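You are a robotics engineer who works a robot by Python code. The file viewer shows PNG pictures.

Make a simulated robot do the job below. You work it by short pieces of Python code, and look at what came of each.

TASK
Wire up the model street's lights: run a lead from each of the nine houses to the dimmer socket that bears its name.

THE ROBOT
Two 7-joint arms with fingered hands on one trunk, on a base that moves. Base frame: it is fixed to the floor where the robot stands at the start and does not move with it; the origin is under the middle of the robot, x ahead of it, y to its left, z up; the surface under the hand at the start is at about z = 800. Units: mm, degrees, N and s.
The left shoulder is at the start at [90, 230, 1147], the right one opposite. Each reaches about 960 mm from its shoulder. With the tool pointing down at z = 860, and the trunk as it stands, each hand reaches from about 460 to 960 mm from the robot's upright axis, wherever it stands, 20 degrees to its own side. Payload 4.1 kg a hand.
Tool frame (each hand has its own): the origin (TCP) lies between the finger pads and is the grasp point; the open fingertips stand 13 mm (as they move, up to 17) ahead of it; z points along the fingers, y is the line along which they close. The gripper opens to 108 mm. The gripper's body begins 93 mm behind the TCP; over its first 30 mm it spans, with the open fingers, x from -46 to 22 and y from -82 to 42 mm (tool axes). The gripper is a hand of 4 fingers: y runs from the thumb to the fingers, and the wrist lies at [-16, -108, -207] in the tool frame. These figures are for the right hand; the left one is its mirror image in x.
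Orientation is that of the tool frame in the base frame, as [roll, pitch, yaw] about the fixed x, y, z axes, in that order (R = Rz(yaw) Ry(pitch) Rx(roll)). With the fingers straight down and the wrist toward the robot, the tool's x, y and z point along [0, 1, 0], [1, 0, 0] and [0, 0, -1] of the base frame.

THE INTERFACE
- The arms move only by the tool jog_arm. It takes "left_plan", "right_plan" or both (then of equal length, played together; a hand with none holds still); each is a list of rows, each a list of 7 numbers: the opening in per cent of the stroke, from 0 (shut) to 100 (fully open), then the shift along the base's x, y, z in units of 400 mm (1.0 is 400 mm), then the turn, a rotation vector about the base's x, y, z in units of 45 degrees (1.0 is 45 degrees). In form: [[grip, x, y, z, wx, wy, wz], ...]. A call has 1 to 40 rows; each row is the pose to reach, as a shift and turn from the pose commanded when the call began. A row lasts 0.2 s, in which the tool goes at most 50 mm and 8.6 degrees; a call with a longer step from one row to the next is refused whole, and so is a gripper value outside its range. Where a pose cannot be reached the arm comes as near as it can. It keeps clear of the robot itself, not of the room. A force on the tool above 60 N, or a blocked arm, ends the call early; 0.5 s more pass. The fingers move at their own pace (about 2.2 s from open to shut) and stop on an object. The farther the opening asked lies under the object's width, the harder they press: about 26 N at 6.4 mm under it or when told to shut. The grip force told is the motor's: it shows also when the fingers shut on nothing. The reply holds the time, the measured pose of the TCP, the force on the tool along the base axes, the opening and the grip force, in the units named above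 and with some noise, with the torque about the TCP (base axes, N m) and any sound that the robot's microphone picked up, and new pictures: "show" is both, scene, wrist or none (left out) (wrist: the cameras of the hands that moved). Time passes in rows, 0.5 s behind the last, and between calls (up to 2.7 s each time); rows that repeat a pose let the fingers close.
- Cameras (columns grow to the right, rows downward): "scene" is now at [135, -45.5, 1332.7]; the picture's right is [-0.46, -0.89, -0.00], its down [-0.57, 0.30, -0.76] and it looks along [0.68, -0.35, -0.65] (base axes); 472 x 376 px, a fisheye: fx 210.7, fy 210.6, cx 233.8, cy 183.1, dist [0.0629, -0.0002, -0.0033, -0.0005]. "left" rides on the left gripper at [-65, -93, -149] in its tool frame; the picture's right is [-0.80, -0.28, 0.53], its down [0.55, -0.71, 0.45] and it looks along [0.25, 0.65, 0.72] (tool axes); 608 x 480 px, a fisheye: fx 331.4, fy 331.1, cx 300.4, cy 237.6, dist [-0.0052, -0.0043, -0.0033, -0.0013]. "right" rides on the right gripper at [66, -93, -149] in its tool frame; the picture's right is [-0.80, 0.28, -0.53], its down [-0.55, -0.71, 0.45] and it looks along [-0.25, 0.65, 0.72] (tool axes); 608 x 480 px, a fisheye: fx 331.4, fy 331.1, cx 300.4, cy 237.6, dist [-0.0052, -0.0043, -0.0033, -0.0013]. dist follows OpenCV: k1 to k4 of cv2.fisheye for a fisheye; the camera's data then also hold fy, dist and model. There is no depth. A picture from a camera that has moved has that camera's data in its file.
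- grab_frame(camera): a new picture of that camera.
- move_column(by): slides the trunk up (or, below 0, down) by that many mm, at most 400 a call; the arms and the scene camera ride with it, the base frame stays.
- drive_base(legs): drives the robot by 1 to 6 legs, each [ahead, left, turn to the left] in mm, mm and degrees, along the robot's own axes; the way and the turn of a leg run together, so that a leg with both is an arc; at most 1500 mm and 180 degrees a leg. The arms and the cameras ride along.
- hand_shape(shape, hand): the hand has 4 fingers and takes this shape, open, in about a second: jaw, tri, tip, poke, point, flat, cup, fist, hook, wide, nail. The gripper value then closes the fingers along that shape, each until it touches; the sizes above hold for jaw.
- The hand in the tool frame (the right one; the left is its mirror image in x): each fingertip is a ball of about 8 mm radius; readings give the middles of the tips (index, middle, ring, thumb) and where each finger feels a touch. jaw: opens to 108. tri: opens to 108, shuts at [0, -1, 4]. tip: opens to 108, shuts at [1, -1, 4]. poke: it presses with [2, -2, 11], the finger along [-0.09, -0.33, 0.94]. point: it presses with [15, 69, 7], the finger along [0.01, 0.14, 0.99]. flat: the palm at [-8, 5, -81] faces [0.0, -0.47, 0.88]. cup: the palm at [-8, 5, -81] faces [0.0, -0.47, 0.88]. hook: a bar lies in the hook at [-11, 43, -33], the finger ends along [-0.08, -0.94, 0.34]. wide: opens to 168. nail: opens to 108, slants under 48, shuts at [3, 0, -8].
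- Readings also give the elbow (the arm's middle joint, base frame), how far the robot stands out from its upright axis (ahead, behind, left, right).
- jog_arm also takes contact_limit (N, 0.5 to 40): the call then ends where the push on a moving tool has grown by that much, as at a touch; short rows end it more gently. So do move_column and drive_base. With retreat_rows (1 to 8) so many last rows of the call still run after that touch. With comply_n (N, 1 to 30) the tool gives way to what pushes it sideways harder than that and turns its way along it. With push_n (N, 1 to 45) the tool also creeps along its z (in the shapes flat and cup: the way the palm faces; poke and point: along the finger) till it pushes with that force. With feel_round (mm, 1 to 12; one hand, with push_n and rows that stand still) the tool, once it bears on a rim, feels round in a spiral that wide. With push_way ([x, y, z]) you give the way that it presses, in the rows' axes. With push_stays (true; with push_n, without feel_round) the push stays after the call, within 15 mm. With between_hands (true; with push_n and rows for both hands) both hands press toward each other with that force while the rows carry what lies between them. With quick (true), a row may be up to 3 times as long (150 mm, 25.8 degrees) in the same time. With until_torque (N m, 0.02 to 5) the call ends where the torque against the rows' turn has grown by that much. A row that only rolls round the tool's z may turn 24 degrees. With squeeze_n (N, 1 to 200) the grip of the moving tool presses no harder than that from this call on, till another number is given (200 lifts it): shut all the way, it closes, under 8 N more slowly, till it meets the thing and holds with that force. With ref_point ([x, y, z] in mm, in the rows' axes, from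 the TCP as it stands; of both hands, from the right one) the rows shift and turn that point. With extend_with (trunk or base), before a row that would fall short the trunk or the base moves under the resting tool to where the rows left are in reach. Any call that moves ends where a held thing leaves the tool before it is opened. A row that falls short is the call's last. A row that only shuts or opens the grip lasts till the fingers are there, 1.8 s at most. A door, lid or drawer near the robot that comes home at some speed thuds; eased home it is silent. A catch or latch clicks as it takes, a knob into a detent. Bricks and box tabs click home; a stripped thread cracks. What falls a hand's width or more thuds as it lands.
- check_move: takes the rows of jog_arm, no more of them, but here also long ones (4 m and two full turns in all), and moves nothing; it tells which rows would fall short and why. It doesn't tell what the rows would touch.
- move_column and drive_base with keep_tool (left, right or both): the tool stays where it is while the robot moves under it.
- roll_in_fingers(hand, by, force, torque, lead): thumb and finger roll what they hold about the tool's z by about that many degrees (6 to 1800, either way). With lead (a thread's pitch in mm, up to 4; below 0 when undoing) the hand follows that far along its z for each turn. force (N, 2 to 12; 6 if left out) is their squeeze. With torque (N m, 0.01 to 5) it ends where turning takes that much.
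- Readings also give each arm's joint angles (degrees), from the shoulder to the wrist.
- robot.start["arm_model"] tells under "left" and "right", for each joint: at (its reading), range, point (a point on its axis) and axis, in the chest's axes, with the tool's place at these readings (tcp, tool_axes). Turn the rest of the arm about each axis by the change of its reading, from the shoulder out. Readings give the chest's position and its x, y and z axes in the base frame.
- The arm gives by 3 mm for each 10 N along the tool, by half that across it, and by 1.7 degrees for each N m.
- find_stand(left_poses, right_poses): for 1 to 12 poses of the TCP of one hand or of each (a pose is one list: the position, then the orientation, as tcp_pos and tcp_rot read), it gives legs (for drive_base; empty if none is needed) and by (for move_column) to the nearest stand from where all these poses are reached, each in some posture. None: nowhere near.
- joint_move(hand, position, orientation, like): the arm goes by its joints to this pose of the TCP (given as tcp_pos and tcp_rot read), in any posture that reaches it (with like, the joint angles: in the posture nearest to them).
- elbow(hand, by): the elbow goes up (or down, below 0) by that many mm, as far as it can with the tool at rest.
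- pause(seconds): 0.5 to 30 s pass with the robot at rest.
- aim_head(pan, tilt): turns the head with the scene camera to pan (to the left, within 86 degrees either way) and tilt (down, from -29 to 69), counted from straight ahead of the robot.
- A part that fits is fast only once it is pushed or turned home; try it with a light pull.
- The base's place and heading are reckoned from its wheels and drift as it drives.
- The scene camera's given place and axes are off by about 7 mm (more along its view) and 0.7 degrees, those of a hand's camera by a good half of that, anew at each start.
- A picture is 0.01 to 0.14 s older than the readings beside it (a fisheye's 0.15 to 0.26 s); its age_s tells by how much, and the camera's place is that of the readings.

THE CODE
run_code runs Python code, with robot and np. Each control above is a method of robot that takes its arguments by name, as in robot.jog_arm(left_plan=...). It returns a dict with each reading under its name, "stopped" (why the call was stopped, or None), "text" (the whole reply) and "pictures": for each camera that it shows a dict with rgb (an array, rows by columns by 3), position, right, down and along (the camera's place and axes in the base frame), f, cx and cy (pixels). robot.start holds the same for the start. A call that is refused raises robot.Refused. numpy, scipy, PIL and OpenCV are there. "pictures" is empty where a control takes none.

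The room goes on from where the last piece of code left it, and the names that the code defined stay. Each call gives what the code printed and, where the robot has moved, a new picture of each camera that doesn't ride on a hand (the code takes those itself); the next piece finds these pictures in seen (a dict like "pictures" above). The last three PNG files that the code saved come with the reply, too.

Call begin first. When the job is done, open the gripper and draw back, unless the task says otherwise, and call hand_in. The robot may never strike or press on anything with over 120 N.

Request:
begin()

```text
The code runs in /workdir/runs/start0.
clock: 0.0
left_tcp_pos: [637.6, -117.2, 1144.7]
left_tcp_rot: [-180.0, -0.1, 90.0]
left_wrist_force: [-0.6, 0.3, -0.9]
left_ft_torque: [-0.02, 0.01, 0.01]
left_opening: 107.2
left_finger_force: 0.0
left_shape: jaw
left_fingertips: [[-8.6, 61.4, 3.9], [9.9, 61.9, 4.6], [27.9, 62.0, 0.7], [7.1, -60.7, 2.1]]
left_joint angles: [112.2, 27.1, -69.6, 70.6, -103.6, 89.1, -112.9]
left_elbow: [441.0, 221.3, 1306.1]
right_tcp_pos: [405.7, -538.7, 1070.8]
right_tcp_rot: [-179.9, 0.0, 89.9]
right_wrist_force: [0.7, 0.1, 0.6]
right_ft_torque: [0.02, -0.01, 0.01]
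right_opening: 107.7
right_finger_force: 0.0
right_shape: jaw
right_fingertips: [[9.0, 60.9, 3.9], [-9.8, 62.0, 3.9], [-27.4, 61.5, 0.0], [-7.8, -60.8, 1.9]]
right_joint angles: [-18.2, 78.4, 54.1, 130.6, 87.6, -91.8, 27.4]
right_elbow: [30.1, -617.3, 1070.1]
trunk travel left (down, up): [-625.0, 315.0]
robot x, y, heading: [-3.1, -0.8, 0.1]
stands out: [719.0, 289.0, 307.0, 691.0]
chest position: [2.8, -2.6, 1118.0]
chest axes: [[1.0, 0.0, -0.0032], [0.0, 1.0, 0.0025], [0.0032, -0.0025, 1.0]]
head pan, tilt: [-27.6, 40.1]
at 0 s; pictures: scene
```

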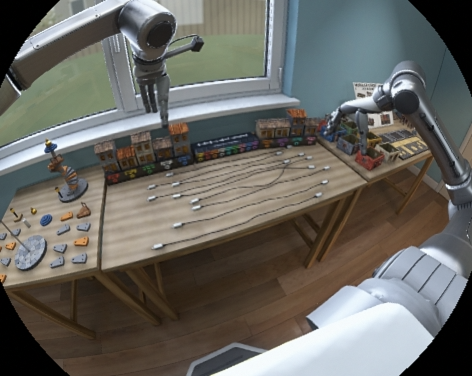

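```python
from PIL import Image
import cv2, json
print(robot.start.keys())
for k,v in robot.start.items():
    if k not in('pictures',): print(k, v)
def save(p,name,s=1):
    im=Image.fromarray(p['rgb'] if isinstance(p,dict) else p)
    if s!=1: im=im.resize((int(im.width*s),int(im.height*s)),Image.LANCZOS)
    im.save(name)
p=robot.start['pictures']['scene']
print({k:v for k,v in p.items() if k!='rgb'})
save(p,'s.png',3)
r=robot.grab_frame(camera='left'); print(r.keys()); pl=r['pictures']['left'];save(pl,'l.png',2)
print({k:v for k,v in pl.items() if k!='rgb'})
r=robot.grab_frame(camera='right');pr=r['pictures']['right'];save(pr,'r.png',2)
```

```text
dict_keys(['stopped', 'text', 'clock', 'left_tcp_pos', 'left_tcp_rot', 'left_wrist_force', 'left_ft_torque', 'left_opening', 'left_finger_force', 'left_shape', 'left_fingertips', 'left_joint angles', 'left_elbow', 'right_tcp_pos', 'right_tcp_rot', 'right_wrist_force', 'right_ft_torque', 'right_opening', 'right_finger_force', 'right_shape', 'right_fingertips', 'right_joint angles', 'right_elbow', 'trunk travel left (down, up)', 'robot x, y, heading', 'stands out', 'chest position', 'chest axes', 'head pan, tilt', 'pictures', 'arm_model'])
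stopped None
text clock: 0.0
left_tcp_pos: [637.6, -117.2, 1144.7]
left_tcp_rot: [-180.0, -0.1, 90.0]
left_wrist_force: [-0.6, 0.3, -0.9]
left_ft_torque: [-0.02, 0.01, 0.01]
left_opening: 107.2
left_finger_force: 0.0
left_shape: jaw
left_fingertips: [[-8.6, 61.4, 3.9], [9.9, 61.9, 4.6], [27.9, 62.0, 0.7], [7.1, -60.7, 2.1]]
left_joint angles: [112.2, 27.1, -69.6, 70.6, -103.6, 89.1, -112.9]
left_elbow: [441.0, 221.3, 1306.1]
right_tcp_pos: [405.7, -538.7, 1070.8]
right_tcp_rot: [-179.9, 0.0, 89.9]
right_wrist_force: [0.7, 0.1, 0.6]
right_ft_torque: [0.02, -0.01, 0.01]
right_opening: 107.7
right_finger_force: 0.0
right_shape: jaw
right_fingertips: [[9.0, 60.9, 3.9], [-9.8, 62.0, 3.9], [-27.4, 61.5, 0.0], [-7.8, -60.8, 1.9]]
right_joint angles: [-18.2, 78.4, 54.1, 130.6, 87.6, -91.8, 27.4]
right_elbow: [30.1, -617.3, 1070.1]
trunk travel left (down, up): [-625.0, 315.0]
robot x, y, heading: [-3.1, -0.8, 0.1]
stands out: [719.0, 289.0, 307.0, 691.0]
chest position: [2.8, -2.6, 1118.0]
chest axes: [[1.0, 0.0, -0.0032], [0.0, 1.0, 0.0025], [0.0032, -0.0025, 1.0]]
head pan, tilt: [-27.6, 40.1]
clock 0.0
left_tcp_pos [637.6, -117.2, 1144.7]
left_tcp_rot [-180.0, -0.1, 90.0]
left_wrist_force [-0.6, 0.3, -0.9]
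left_ft_torque [-0.02, 0.01, 0.01]
left_opening 107.2
left_finger_force 0.0
left_shape jaw
left_fingertips [[-8.6, 61.4, 3.9], [9.9, 61.9, 4.6], [27.9, 62.0, 0.7], [7.1, -60.7, 2.1]]
left_joint angles [112.2, 27.1, -69.6, 70.6, -103.6, 89.1, -112.9]
left_elbow [441.0, 221.3, 1306.1]
right_tcp_pos [405.7, -538.7, 1070.8]
right_tcp_rot [-179.9, 0.0, 89.9]
right_wrist_force [0.7, 0.1, 0.6]
right_ft_torque [0.02, -0.01, 0.01]
right_opening 107.7
right_finger_force 0.0
right_shape jaw
right_fingertips [[9.0, 60.9, 3.9], [-9.8, 62.0, 3.9], [-27.4, 61.5, 0.0], [-7.8, -60.8, 1.9]]
right_joint angles [-18.2, 78.4, 54.1, 130.6, 87.6, -91.8, 27.4]
right_elbow [30.1, -617.3, 1070.1]
trunk travel left (down, up) [-625.0, 315.0]
robot x, y, heading [-3.1, -0.8, 0.1]
stands out [719.0, 289.0, 307.0, 691.0]
chest position [2.8, -2.6, 1118.0]
chest axes [[1.0, 0.0, -0.0032], [0.0, 1.0, 0.0025], [0.0032, -0.0025, 1.0]]
head pan, tilt [-27.6, 40.1]
arm_model {'left': {'at': [112.17, 27.06, -69.6, 70.57, -103.61, 89.08, -112.86], 'range': [[-66.0, 170.0], [-23.0, 147.0], [-147.0, 147.0], [2.0, 144.0], [-164.0, 164.0], [-115.0, 115.0], [-172.0, 172.0]], 'point': [[66.5, 168.4, 0.1], [86.5, 233.2, 28.6], [191.2, 239.5, 75.6], [435.9, 222.8, 188.1], [496.5, 137.7, 223.1], [520.4, -94.4, 237.6], [553.7, -94.5, 193.9]], 'axis': [[0.0009, -0.9561, -0.2932], [-0.3802, -0.2715, 0.8842], [-0.9111, -0.0549, -0.4086], [0.4119, -0.0804, -0.9077], [-0.3191, 0.9203, -0.2263], [0.7326, 0.391, 0.5571], [-0.6062, 0.0028, 0.7953]], 'slides': [False, False, False, False, False, False, False], 'tcp': [629.8, -111.3, 31.4], 'tool_axes': [[-0.0005, 1.0, -0.0039], [1.0, 0.0005, 0.0055], [0.0055, -0.0039, -1.0]]}, 'right': {'at': [-18.24, 78.39, 54.14, 130.62, 87.57, -91.77, 27.36], 'range': [[-66.0, 170.0], [-23.0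, 147.0], [-147.0, 147.0], [2.0, 144.0], [-164.0, 164.0], [-115.0, 115.0], [-172.0, 172.0]], 'point': [[66.5, -162.9, 0.9], [59.7, -236.2, 2.1], [42.4, -347.9, -18.1], [26.6, -615.8, -46.8], [111.6, -595.0, 20.3], [289.8, -549.2, 164.5], [323.1, -549.4, 120.7]], 'axis': [[-0.0009, -0.9546, 0.2979], [-0.9507, 0.0933, 0.2959], [-0.1503, -0.9728, -0.1762], [-0.6114, -0.0486, 0.7898], [0.6876, 0.4614, 0.5607], [0.3654, -0.8871, 0.282], [0.606, -0.0033, -0.7955]], 'slides': [False, False, False, False, False, False, False], 'tcp': [399.1, -533.9, -42.0], 'tool_axes': [[0.0003, 1.0, -0.004], [1.0, -0.0003, 0.0052], [0.0052, -0.004, -1.0]]}}
{'position': array([ 135. ,  -45.5, 1332.7]), 'right': array([-4.630e-01, -8.864e-01, -7.000e-04]), 'down': array([-0.5739,  0.3004, -0.7619]), 'along': array([ 0.6755, -0.3523, -0.6477]), 'f': 210.7, 'cx': 233.8, 'cy': 183.1, 'fy': 210.6, 'dist': array([ 0.0629, -0.0002, -0.0033, -0.0005]), 'model': 'fisheye', 'age_s': 0.216}
dict_keys(['stopped', 'text', 'taken', 'pictures'])
{'position': array([ 543.5, -184. , 1294.1]), 'right': array([-0.2826, -0.7981, -0.532 ]), 'down': array([-0.706 ,  0.5486, -0.4478]), 'along': array([ 0.6493,  0.249 , -0.7186]), 'f': 331.4, 'cx': 300.4, 'cy': 237.6, 'fy': 331.1, 'dist': array([-0.0052, -0.0043, -0.0033, -0.0013]), 'model': 'fisheye', 'age_s': 0.174}
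at 0 s; pictures: s.png, l.png, r.png
```

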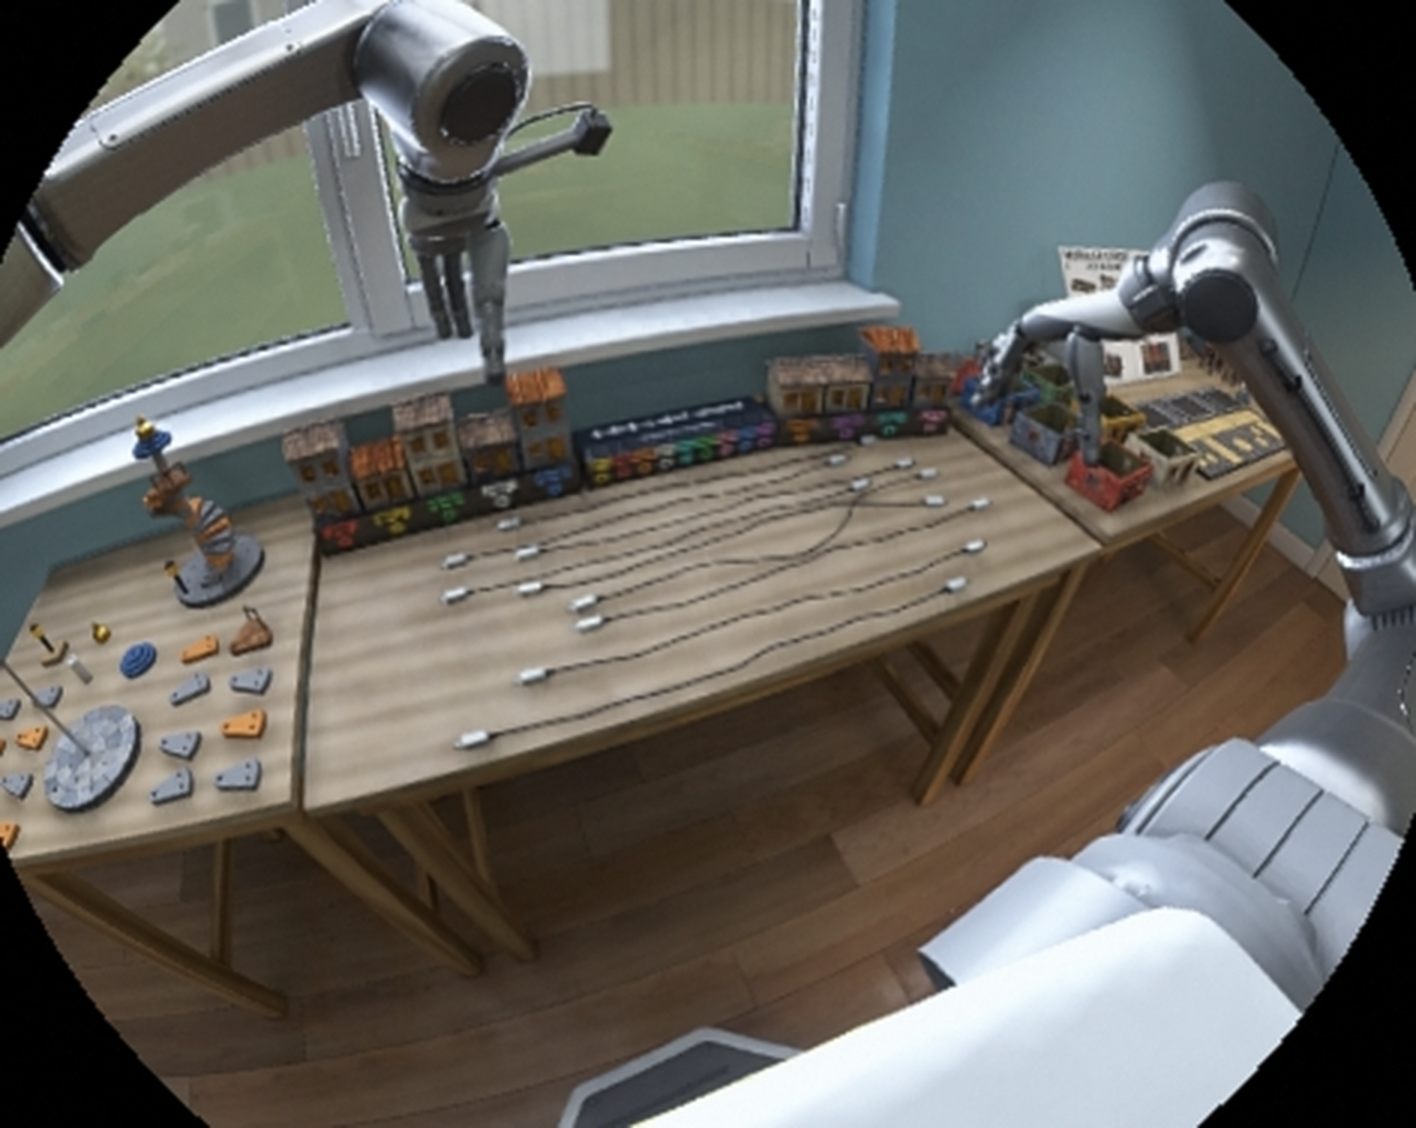

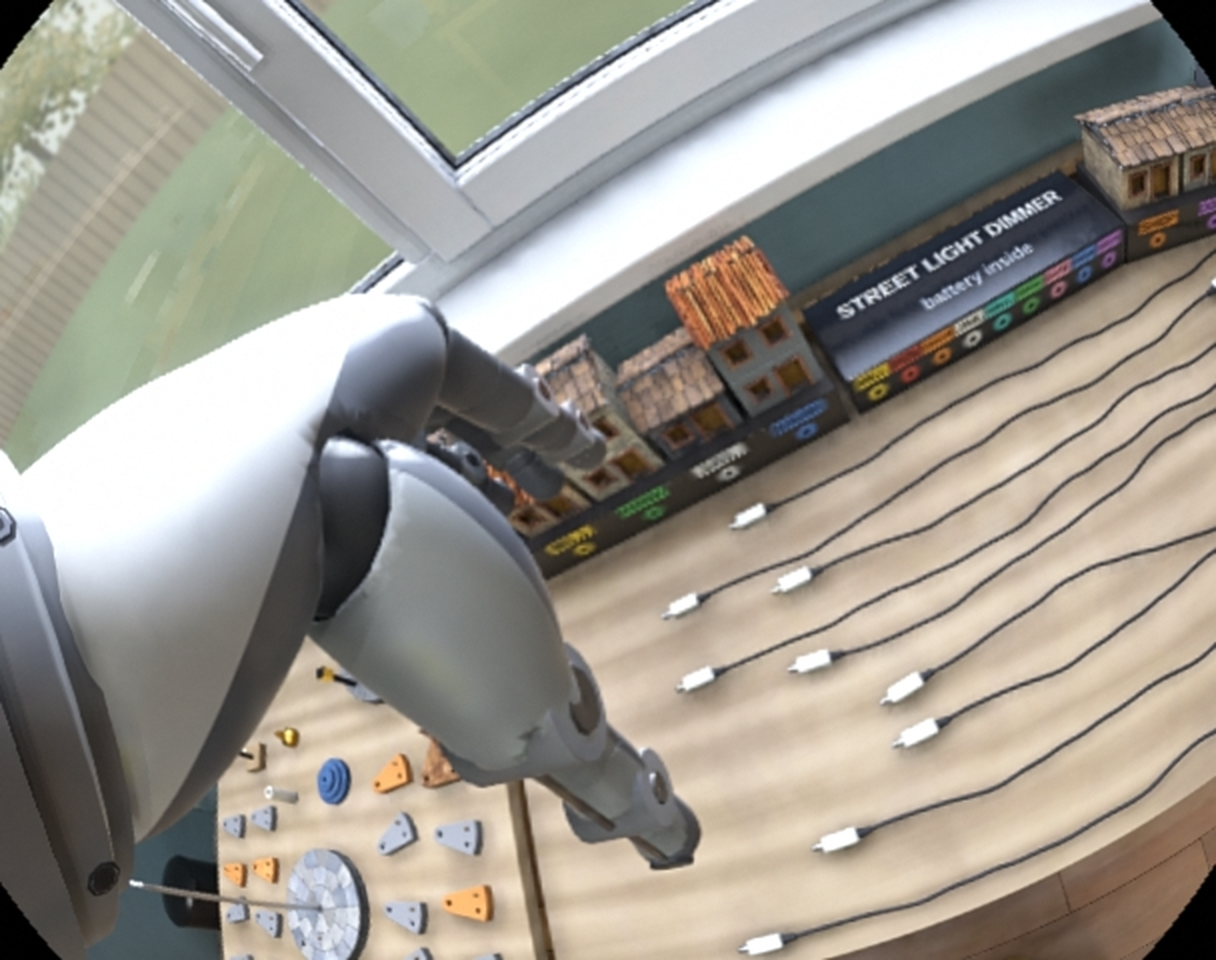

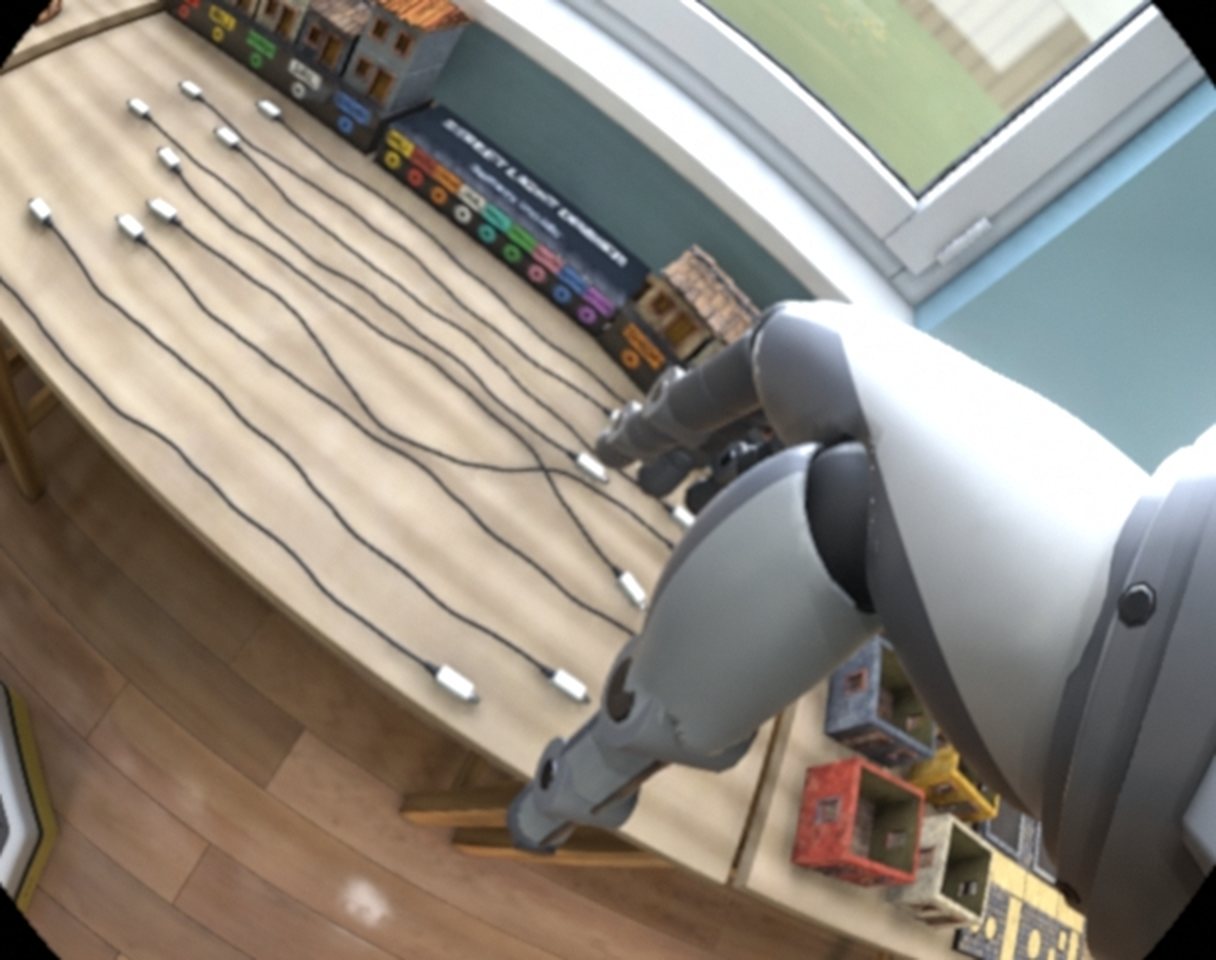

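```python
lib = r'''
import numpy as np, cv2
from PIL import Image
from scipy.spatial.transform import Rotation as Rot
def save(p,name,s=1):
    im=Image.fromarray(p['rgb'] if isinstance(p,dict) else p)
    if s!=1: im=im.resize((int(im.width*s),int(im.height*s)),Image.LANCZOS)
    im.save(name)
def camR(p):
    M=np.array([p['right'],p['down'],p['along']],float)
    u,s,vt=np.linalg.svd(M); return u@vt
def proj(p,X):
    X=np.asarray(X,float); sh=X.shape[:-1]
    c=(X.reshape(-1,3)-np.asarray(p['position']))@camR(p).T
    r=np.hypot(c[:,0],c[:,1])+1e-12; th=np.arctan2(r,c[:,2]); k=p['dist']
    td=th*(1+k[0]*th**2+k[1]*th**4+k[2]*th**6+k[3]*th**8)
    td=np.where(th>1.5,10,td)
    return np.stack([p['cx']+p['f']*td*c[:,0]/r,p['cy']+p['fy']*td*c[:,1]/r],-1).reshape(sh+(2,))
def ray(p,uv):
    uv=np.asarray(uv,float); x=(uv[...,0]-p['cx'])/p['f']; y=(uv[...,1]-p['cy'])/p['fy']
    td=np.hypot(x,y)+1e-12; th=td.copy(); k=p['dist']
    for i in range(20):
        f=th*(1+k[0]*th**2+k[1]*th**4+k[2]*th**6+k[3]*th**8)-td
        th=th-f/(1+3*k[0]*th**2+5*k[1]*th**4+7*k[2]*th**6+9*k[3]*th**8)
    d=np.stack([np.sin(th)*x/td,np.sin(th)*y/td,np.cos(th)],-1)
    return d@camR(p)
def onz(p,uv,z):
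    d=ray(p,uv); o=np.asarray(p['position']); t=(z-o[2])/d[...,2]; return o+d*t[...,None]
def onplane(p,uv,p0,n):
    d=ray(p,uv); o=np.asarray(p['position']); t=((np.asarray(p0)-o)@n)/(d@n); return o+d*np.asarray(t)[...,None]
def tri(obs):
    A=np.zeros((3,3));b=np.zeros(3)
    for p,uv in obs:
        d=ray(p,uv);M=np.eye(3)-np.outer(d,d);A+=M;b+=M@np.asarray(p['position'])
    X=np.linalg.solve(A,b)
    return X,[float(np.linalg.norm(proj(p,X)-uv)) for p,uv in obs]
def warp(p,O,U,V,w,h,s):
    # pixel (i,j) -> O+U*i/s+V*j/s
    i,j=np.meshgrid(np.arange(int(w*s)),np.arange(int(h*s)))
    X=np.asarray(O,float)+i[...,None]/s*np.asarray(U,float)+j[...,None]/s*np.asarray(V,float)
    m=proj(p,X).astype(np.float32)
    return cv2.remap(p['rgb'],m[...,0],m[...,1],cv2.INTER_CUBIC)
def top(p,x0,x1,y0,y1,z,s=1,grid=50):
    im=warp(p,[x1,y1,z],[0,-1,0],[-1,0,0],y1-y0,x1-x0,s).copy()
    if grid:
        ov=im.copy()
        for x in range(int(np.ceil(x0/grid))*grid,int(x1)+1,grid):
            cv2.line(ov,(0,int((x1-x)*s)),(im.shape[1],int((x1-x)*s)),(0,255,255),1)
        for y in range(int(np.ceil(y0/grid))*grid,int(y1)+1,grid):
            cv2.line(ov,(int((y1-y)*s),0),(int((y1-y)*s),im.shape[0]),(0,255,255),1)
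        im=cv2.addWeighted(im,.75,ov,.25,0)
        for x in range(int(np.ceil(x0/grid))*grid,int(x1)+1,grid):
            cv2.putText(im,str(x),(2,int((x1-x)*s)-2),0,.4,(255,0,0),1)
        for y in range(int(np.ceil(y0/grid))*grid,int(y1)+1,grid):
            cv2.putText(im,str(y),(int((y1-y)*s)+2,12),0,.4,(255,0,0),1)
    return im
'''
open('lib.py','w').write(lib); exec(lib)
ps=robot.start['pictures']['scene']
save(top(ps,100,1100,-1000,500,800,.9,100),'a.png')
save(top(pl,100,1100,-1000,500,800,.9,100),'b.png')
save(top(pr,100,1100,-1000,500,800,.9,100),'c.png')
```

```text
at 0 s; pictures: a.png, b.png, c.png
```

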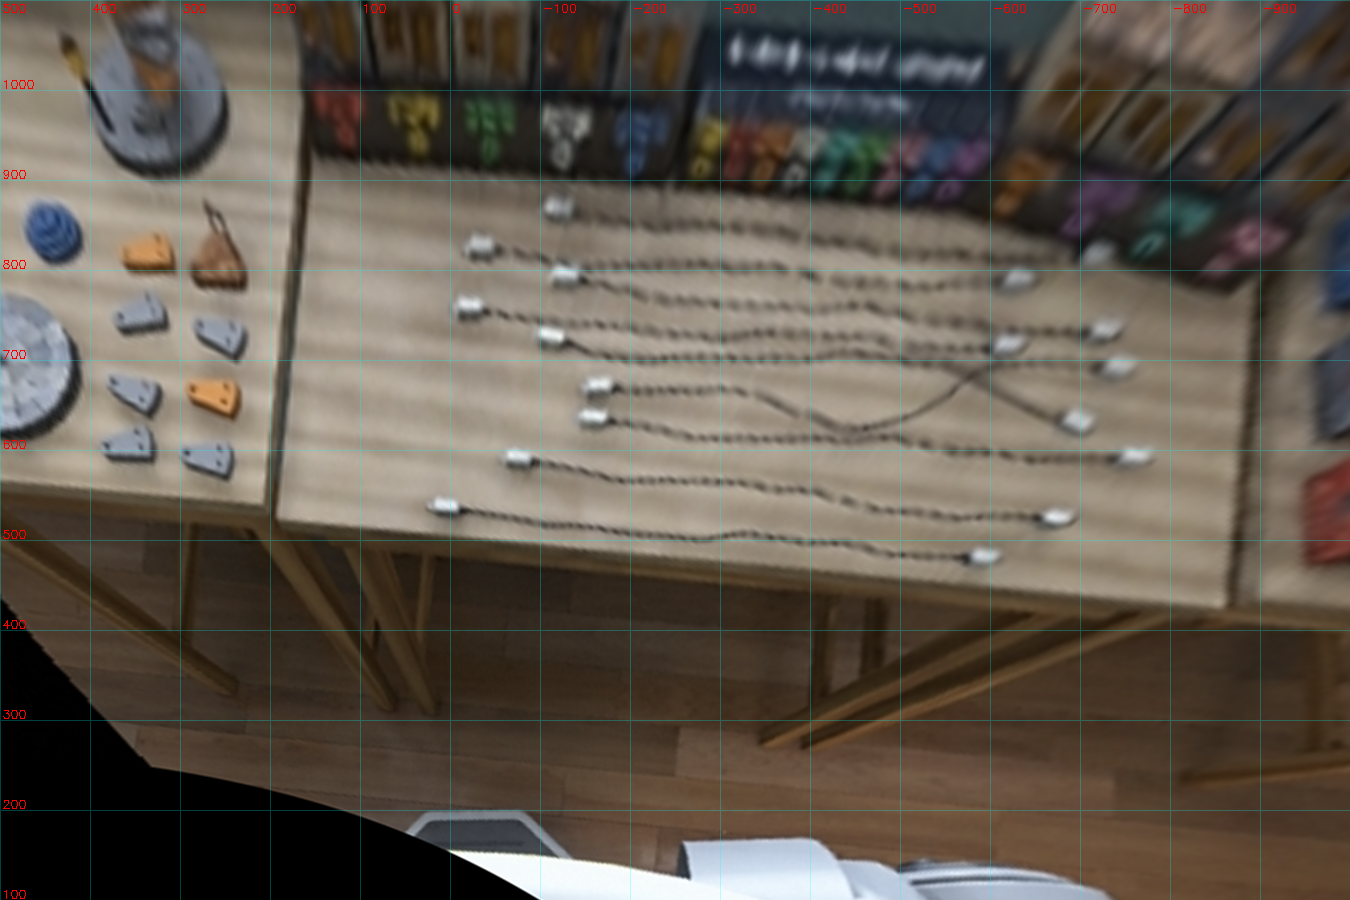

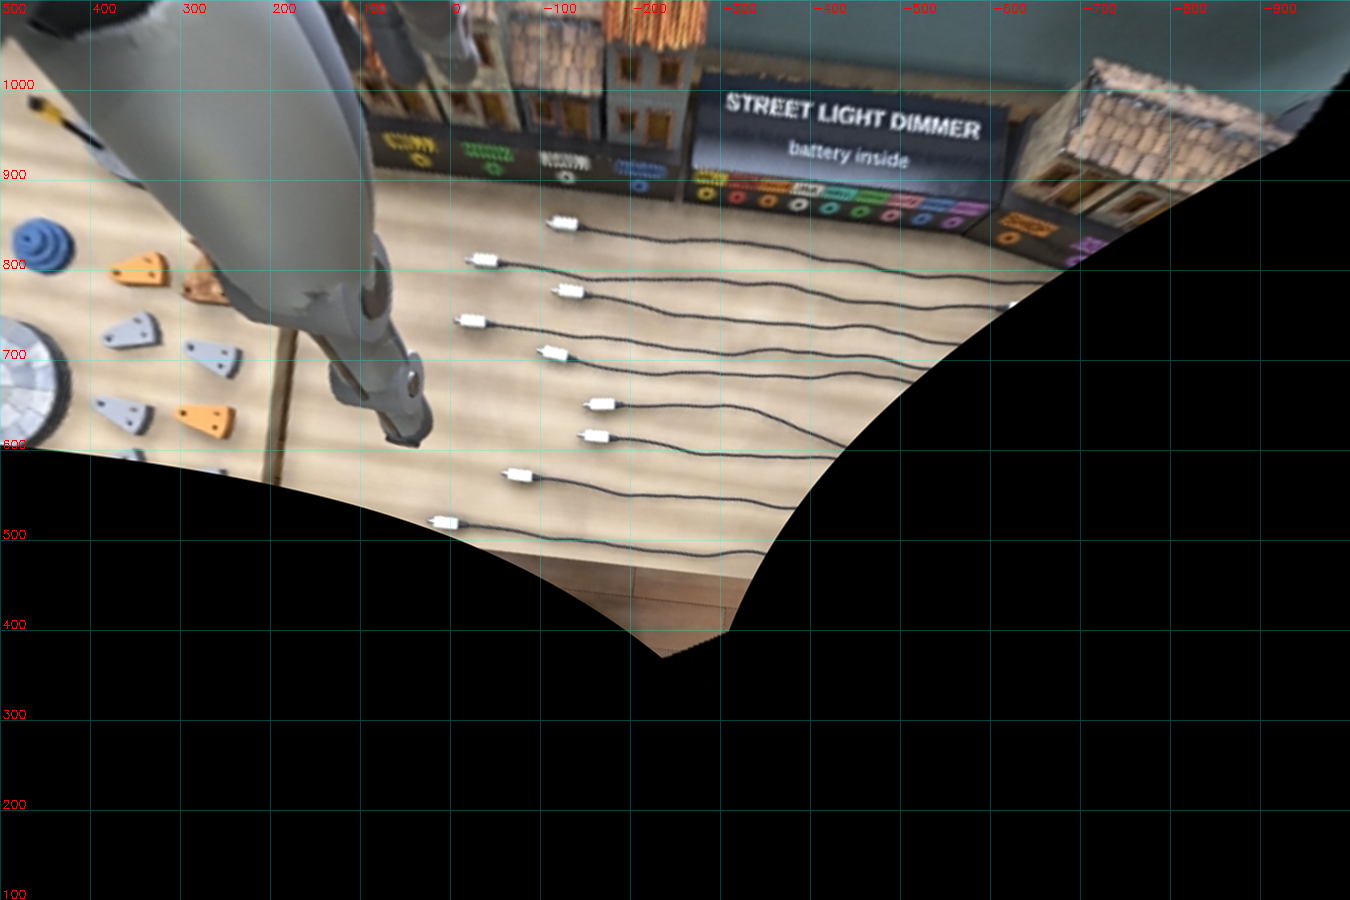

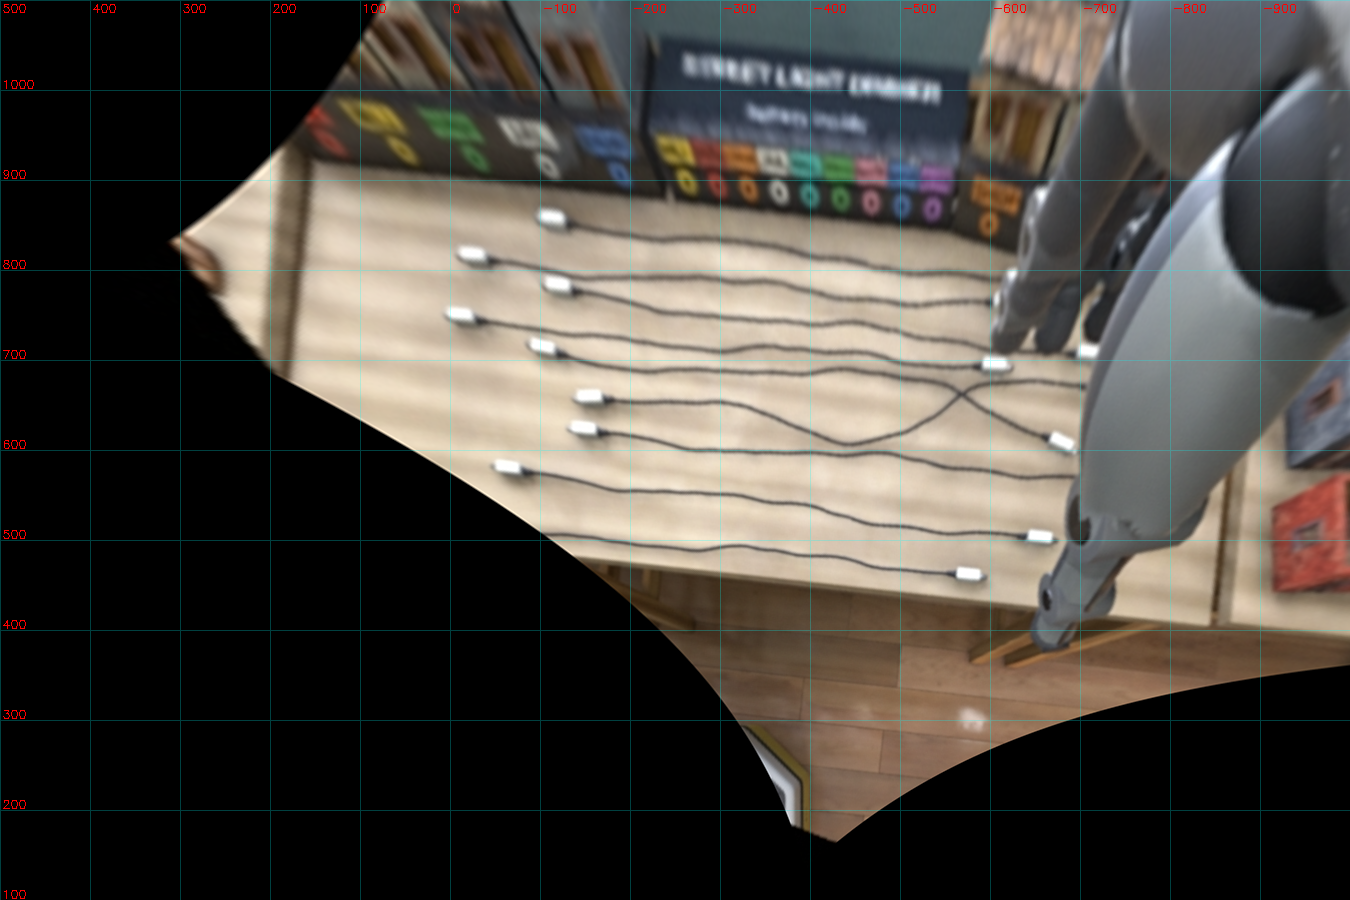

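```python
ims=[]
for pan,tilt in [(-80,45),(0,65),(60,45),(-27,35)]:
    r=robot.aim_head(pan=pan,tilt=tilt); ims.append(r['pictures']['scene']['rgb'])
save(np.vstack([np.hstack(ims[:2]),np.hstack(ims[2:])]),'a.png',1.5)
print(r['text'])
```

```text
clock: 7.2
left_tcp_pos: [637.6, -117.3, 1144.7]
left_tcp_rot: [-179.9, -0.1, 90.0]
left_wrist_force: [0.7, 0.6, -0.4]
left_ft_torque: [0.0, 0.0, 0.01]
left_opening: 107.2
left_finger_force: 0.0
left_shape: jaw
left_fingertips: [[-8.6, 61.4, 3.9], [9.9, 61.9, 4.6], [27.9, 62.0, 0.7], [7.1, -60.7, 2.1]]
left_joint angles: [112.2, 27.0, -69.6, 70.5, -103.6, 89.1, -112.9]
left_elbow: [440.0, 217.8, 1305.0]
right_tcp_pos: [405.4, -538.6, 1070.8]
right_tcp_rot: [-179.9, 0.0, 89.9]
right_wrist_force: [0.3, -0.1, -0.6]
right_ft_torque: [0.0, 0.02, 0.03]
right_opening: 107.7
right_finger_force: 0.0
right_shape: jaw
right_fingertips: [[9.0, 60.9, 3.9], [-9.8, 62.0, 3.9], [-27.4, 61.5, 0.0], [-7.8, -60.8, 1.9]]
right_joint angles: [-18.2, 78.4, 54.2, 130.6, 87.7, -91.8, 27.4]
right_elbow: [30.4, -617.0, 1070.2]
trunk travel left (down, up): [-625.0, 315.0]
robot x, y, heading: [-3.1, -0.8, 0.1]
stands out: [719.0, 289.0, 307.0, 691.0]
chest position: [2.8, -2.6, 1118.0]
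chest axes: [[1.0, 0.0, -0.0031], [0.0, 1.0, 0.0025], [0.0031, -0.0025, 1.0]]
head pan, tilt: [-26.9, 35.0]
at 7 s; pictures: scene, a.png
```

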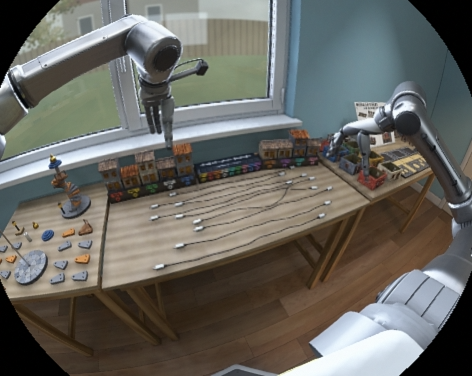

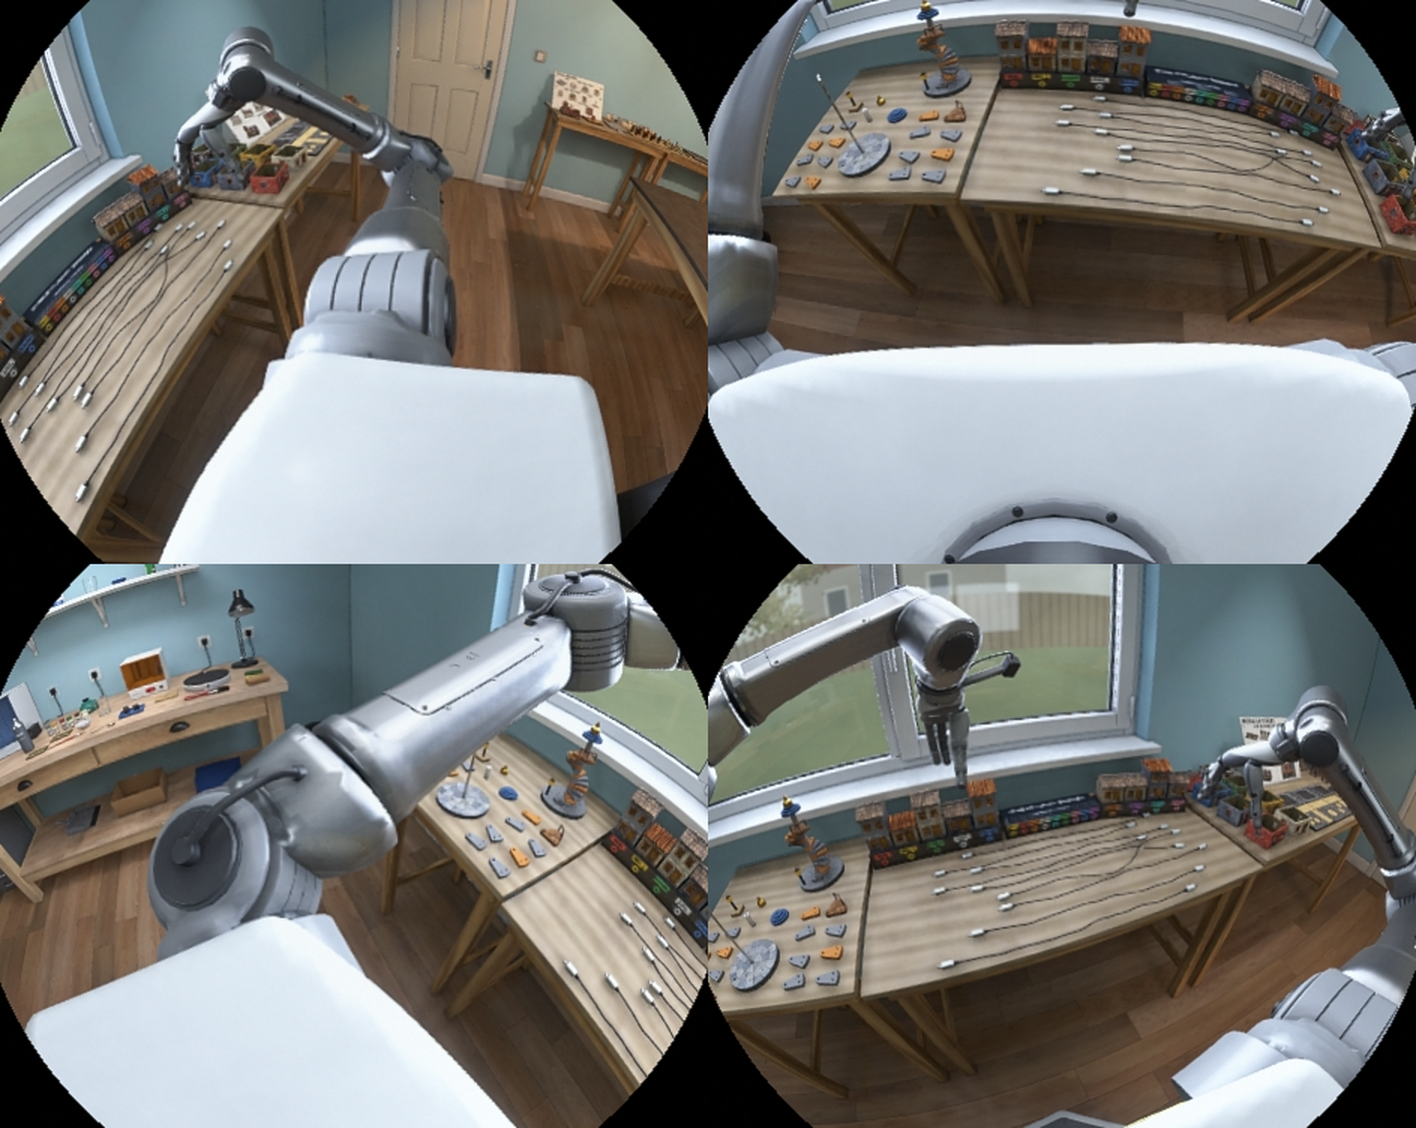

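```python
lib2 = r'''
ST={'last':None,'grip':{'left':100.,'right':100.}}
def upd(r):
    if 'left_tcp_pos' in r: ST['last']=r
    return r
def RR(rpy): return Rot.from_euler('xyz',rpy,degrees=True).as_matrix()
def rpy(R): return Rot.from_matrix(R).as_euler('xyz',degrees=True)
def pose(h,r=None):
    r=r or ST['last']; return np.array(r[h+'_tcp_pos'],float),RR(r[h+'_tcp_rot'])
def Rz(a): return Rot.from_euler('z',a,degrees=True).as_matrix()
def Ry(a): return Rot.from_euler('y',a,degrees=True).as_matrix()
def Rx(a): return Rot.from_euler('x',a,degrees=True).as_matrix()
R0=np.array([[0,1,0],[1,0,0],[0,0,-1.]]).T
def brief(h,r=None):
    r=r or ST['last']
    print(h,'pos',r[h+'_tcp_pos'],'rot',r[h+'_tcp_rot'],'F',r[h+'_wrist_force'],'open',r[h+'_opening'],'gf',r[h+'_finger_force'],'J',np.round(r[h+'_joint angles']).astype(int).tolist(),'stop',r['stopped'])
def mkrows(h,dp,rv,g,step,astep,nmin=1):
    n=int(max(nmin,np.ceil(np.linalg.norm(dp)/step),np.ceil(np.linalg.norm(rv)/astep)))
    return n,[[g]+list(np.asarray(dp)*(i+1)/n/400)+list(np.asarray(rv)*(i+1)/n/45) for i in range(n)]
def jog(h,rows,**kw):
    kw.setdefault('show','none')
    r=upd(robot.jog_arm(**{h+'_plan':[[float(x) for x in row] for row in rows]},**kw)); ST['grip'][h]=rows[-1][0]; return r
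def rel(h,dp,rv=(0,0,0),g=None,step=30,astep=6,hold=0,**kw):
    g=ST['grip'][h] if g is None else g
    n,rows=mkrows(h,dp,rv,g,step,astep)
    return jog(h,rows+[rows[-1]]*hold,**kw)
def goto(h,p=None,R=None,g=None,step=30,astep=6,hold=0,**kw):
    p0,R0_=pose(h)
    dp=np.zeros(3) if p is None else np.asarray(p,float)-p0
    rv=np.zeros(3) if R is None else np.degrees(Rot.from_matrix(R@R0_.T).as_rotvec())
    r=rel(h,dp,rv,g,step,astep,hold,**kw)
    if r['stopped']: print('STOP:',r['stopped'])
    return r
def chk(h,p,R):
    p0,R0_=pose(h); dp=np.asarray(p,float)-p0; rv=np.degrees(Rot.from_matrix(R@R0_.T).as_rotvec())
    n,rows=mkrows(h,dp,rv,ST['grip'][h],60,12)
    return robot.check_move(**{h+'_plan':[[float(x) for x in row] for row in rows]})
def grab(c):
    p=robot.grab_frame(camera=c)['pictures'][c]
    if c!='scene': p['tcp']=pose(c)
    return p
'''
open('lib2.py','w').write(lib2); exec(lib2)
r=upd(robot.drive_base(legs=[[50,-340,-5.5]]))
print(r['text'])
r=upd(robot.aim_head(pan=0,tilt=42))
```

```text
clock: 10.1
left_tcp_pos: [656.2, -521.0, 1144.1]
left_tcp_rot: [-179.9, -0.2, 84.6]
left_wrist_force: [0.4, 0.3, -0.1]
left_ft_torque: [0.03, -0.01, 0.0]
left_opening: 107.2
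left_finger_force: 0.1
left_shape: jaw
left_fingertips: [[-8.6, 61.4, 3.9], [9.9, 61.9, 4.6], [27.9, 62.0, 0.7], [7.1, -60.7, 2.1]]
left_joint angles: [112.2, 26.9, -69.6, 70.4, -103.6, 89.1, -113.0]
left_elbow: [489.1, -165.0, 1304.6]
right_tcp_pos: [388.3, -918.9, 1069.4]
right_tcp_rot: [-180.0, -0.2, 84.7]
right_wrist_force: [0.2, -0.8, 0.2]
right_ft_torque: [0.01, -0.02, -0.04]
right_opening: 107.7
right_finger_force: 0.0
right_shape: jaw
right_fingertips: [[9.0, 60.9, 3.9], [-9.8, 62.0, 3.9], [-27.4, 61.5, 0.0], [-7.8, -60.8, 1.9]]
right_joint angles: [-18.2, 78.4, 54.2, 130.5, 87.7, -91.8, 27.3]
right_elbow: [7.5, -964.1, 1067.7]
trunk travel left (down, up): [-625.0, 315.0]
robot x, y, heading: [33.6, -342.6, -5.3]
stands out: [719.0, 289.0, 306.0, 692.0]
chest position: [35.4, -349.4, 1117.8]
chest axes: [[0.9957, -0.0922, -0.0032], [0.0922, 0.9957, 0.0033], [0.0029, -0.0036, 1.0]]
head pan, tilt: [-26.9, 35.0]
at 11 s; pictures: scene
```

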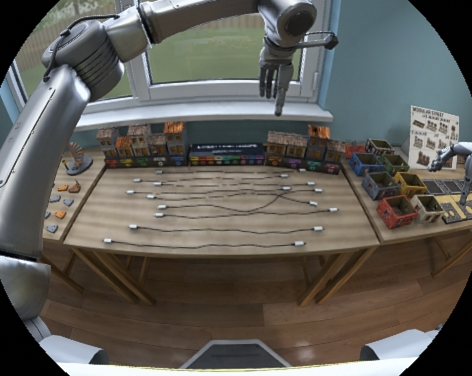

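```python
r=upd(robot.aim_head(pan=-18,tilt=15))
ims=[];ims2=[]
for sh in ['jaw','tri','tip','nail']:
    r=upd(robot.hand_shape(shape=sh,hand='left')); ST['grip']['left']=100
    for g in [30,20,12]:
        r=jog('left',[[g,0,0,0,0,0,0]]*2)
        print(sh,g,r['left_opening'],r['left_fingertips'])
    ims.append(grab('left')['rgb']); 
    p=grab('scene'); uv=proj(p,pose('left')[0]+[0,0,50]).astype(int)
    ims2.append(p['rgb'][uv[1]-55:uv[1]+55,uv[0]-40:uv[0]+40])
save(np.vstack([np.hstack(ims[:2]),np.hstack(ims[2:])]),'a.png',1.1)
save(np.hstack(ims2),'b.png',4)
```

```text
jaw 30 31.6 [[-8.6, 23.9, 4.7], [9.2, 24.0, 3.8], [27.1, 25.8, -0.3], [2.5, -24.9, 3.5]]
jaw 20 18.9 [[-8.3, 18.1, 4.8], [9.0, 18.1, 4.2], [27.0, 19.1, -0.2], [1.0, -18.6, 3.9]]
jaw 12 12.5 [[-8.5, 14.3, 3.9], [10.1, 15.3, 3.8], [26.7, 15.3, -0.3], [-0.4, -13.5, 2.3]]
tri 30 32.5 [[-8.9, 22.7, 4.4], [8.5, 24.4, 4.2], [26.1, -8.5, -59.9], [2.2, -24.3, 2.8]]
tri 20 23.4 [[-9.7, 18.1, 3.9], [8.7, 17.9, 4.4], [26.1, -8.5, -59.9], [1.2, -18.0, 3.5]]
tri 12 12.1 [[-8.9, 14.5, 3.8], [9.2, 13.9, 4.1], [26.1, -8.5, -59.9], [-0.1, -14.4, 3.0]]
tip 30 33.2 [[0.3, 23.8, 4.0], [9.4, -3.9, -50.7], [26.1, -8.5, -59.9], [2.5, -24.1, 3.3]]
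tip 20 19.4 [[0.5, 17.0, 4.3], [9.4, -3.9, -50.7], [26.1, -8.5, -59.9], [0.9, -18.4, 2.7]]
tip 12 14.0 [[-1.3, 14.0, 4.3], [9.4, -3.9, -50.7], [26.1, -8.5, -59.9], [0.6, -14.6, 2.7]]
nail 30 32.8 [[-1.2, 23.2, -7.6], [9.4, -3.9, -50.7], [26.1, -8.5, -59.9], [0.0, -24.0, -8.0]]
nail 20 21.6 [[-2.1, 18.4, -7.0], [9.4, -3.9, -50.7], [26.1, -8.5, -59.9], [0.1, -18.8, -9.0]]
nail 12 13.7 [[-1.8, 13.9, -7.7], [9.4, -3.9, -50.7], [27.6, -7.1, -60.2], [-0.8, -13.7, -9.4]]
at 36 s; pictures: scene, a.png, b.png
```

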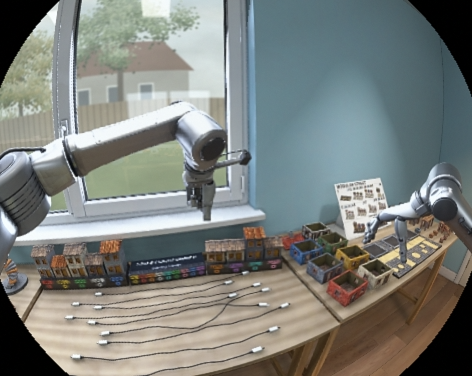

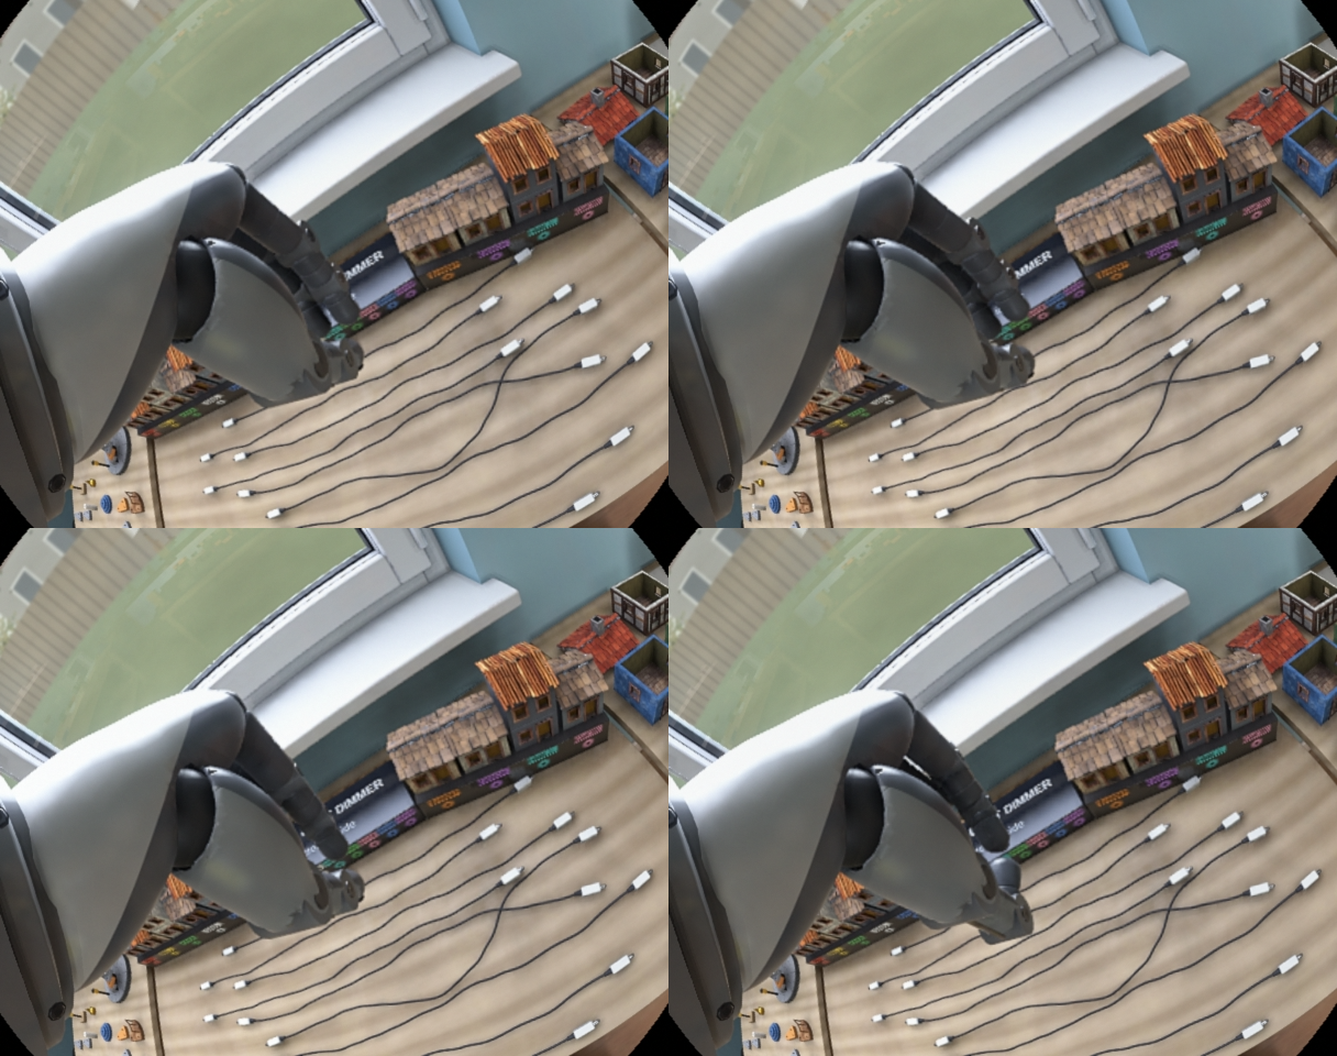

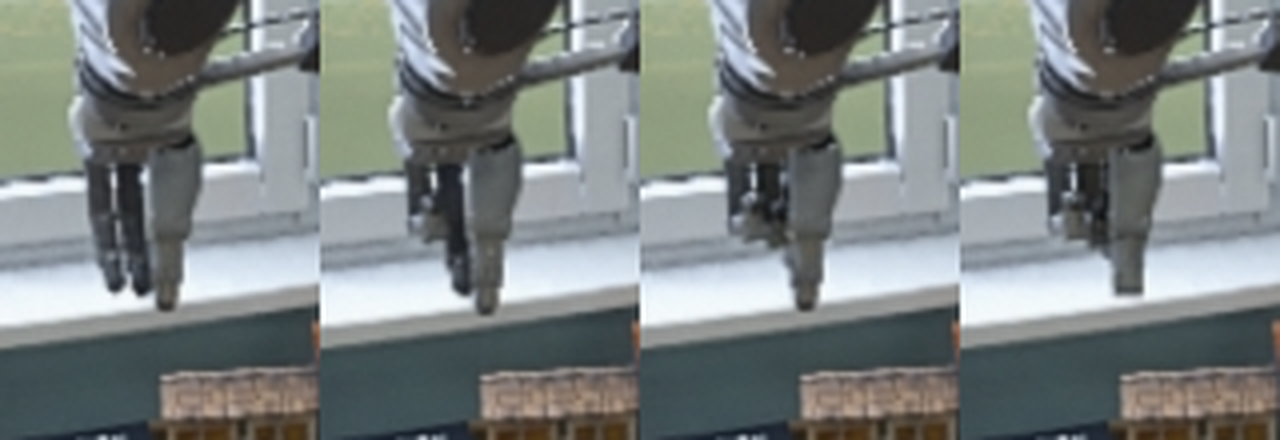

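```python
r=upd(robot.hand_shape(shape='tip',hand='left')); 
r=jog('left',[[20,0,0,0,0,0,0]]*2)
V={}
goto('left',[720,-300,1000],Rz(-10)@R0); brief('left')
goto('left',[760,-260,870],Rz(-10)@R0,hold=1); brief('left')
V['d1']=grab('left'); save(V['d1'],'a.png',2)
goto('left',[750,-380,870],Rz(-10)@R0,hold=1); brief('left')
V['d2']=grab('left'); save(V['d2'],'b.png',2)
r=upd(robot.aim_head(pan=0,tilt=42))
```

```text
left pos [719.6, -299.5, 1002.9] rot [179.8, 0.1, 80.0] F [-0.8, -0.7, 0.0] open 20.0 gf 0.0 J [91, 55, -73, 93, -109, 72, -123] stop None
left pos [758.2, -260.5, 866.9] rot [-179.8, -0.1, 79.9] F [0.2, -0.8, 0.0] open 20.0 gf 0.1 J [80, 53, -77, 88, -118, 59, -125] stop None
left pos [750.4, -378.2, 871.4] rot [-179.9, -0.1, 80.0] F [0.6, 0.3, 0.2] open 20.0 gf 0.1 J [84, 39, -77, 81, -120, 65, -118] stop None
at 46 s; pictures: scene, a.png, b.png
```

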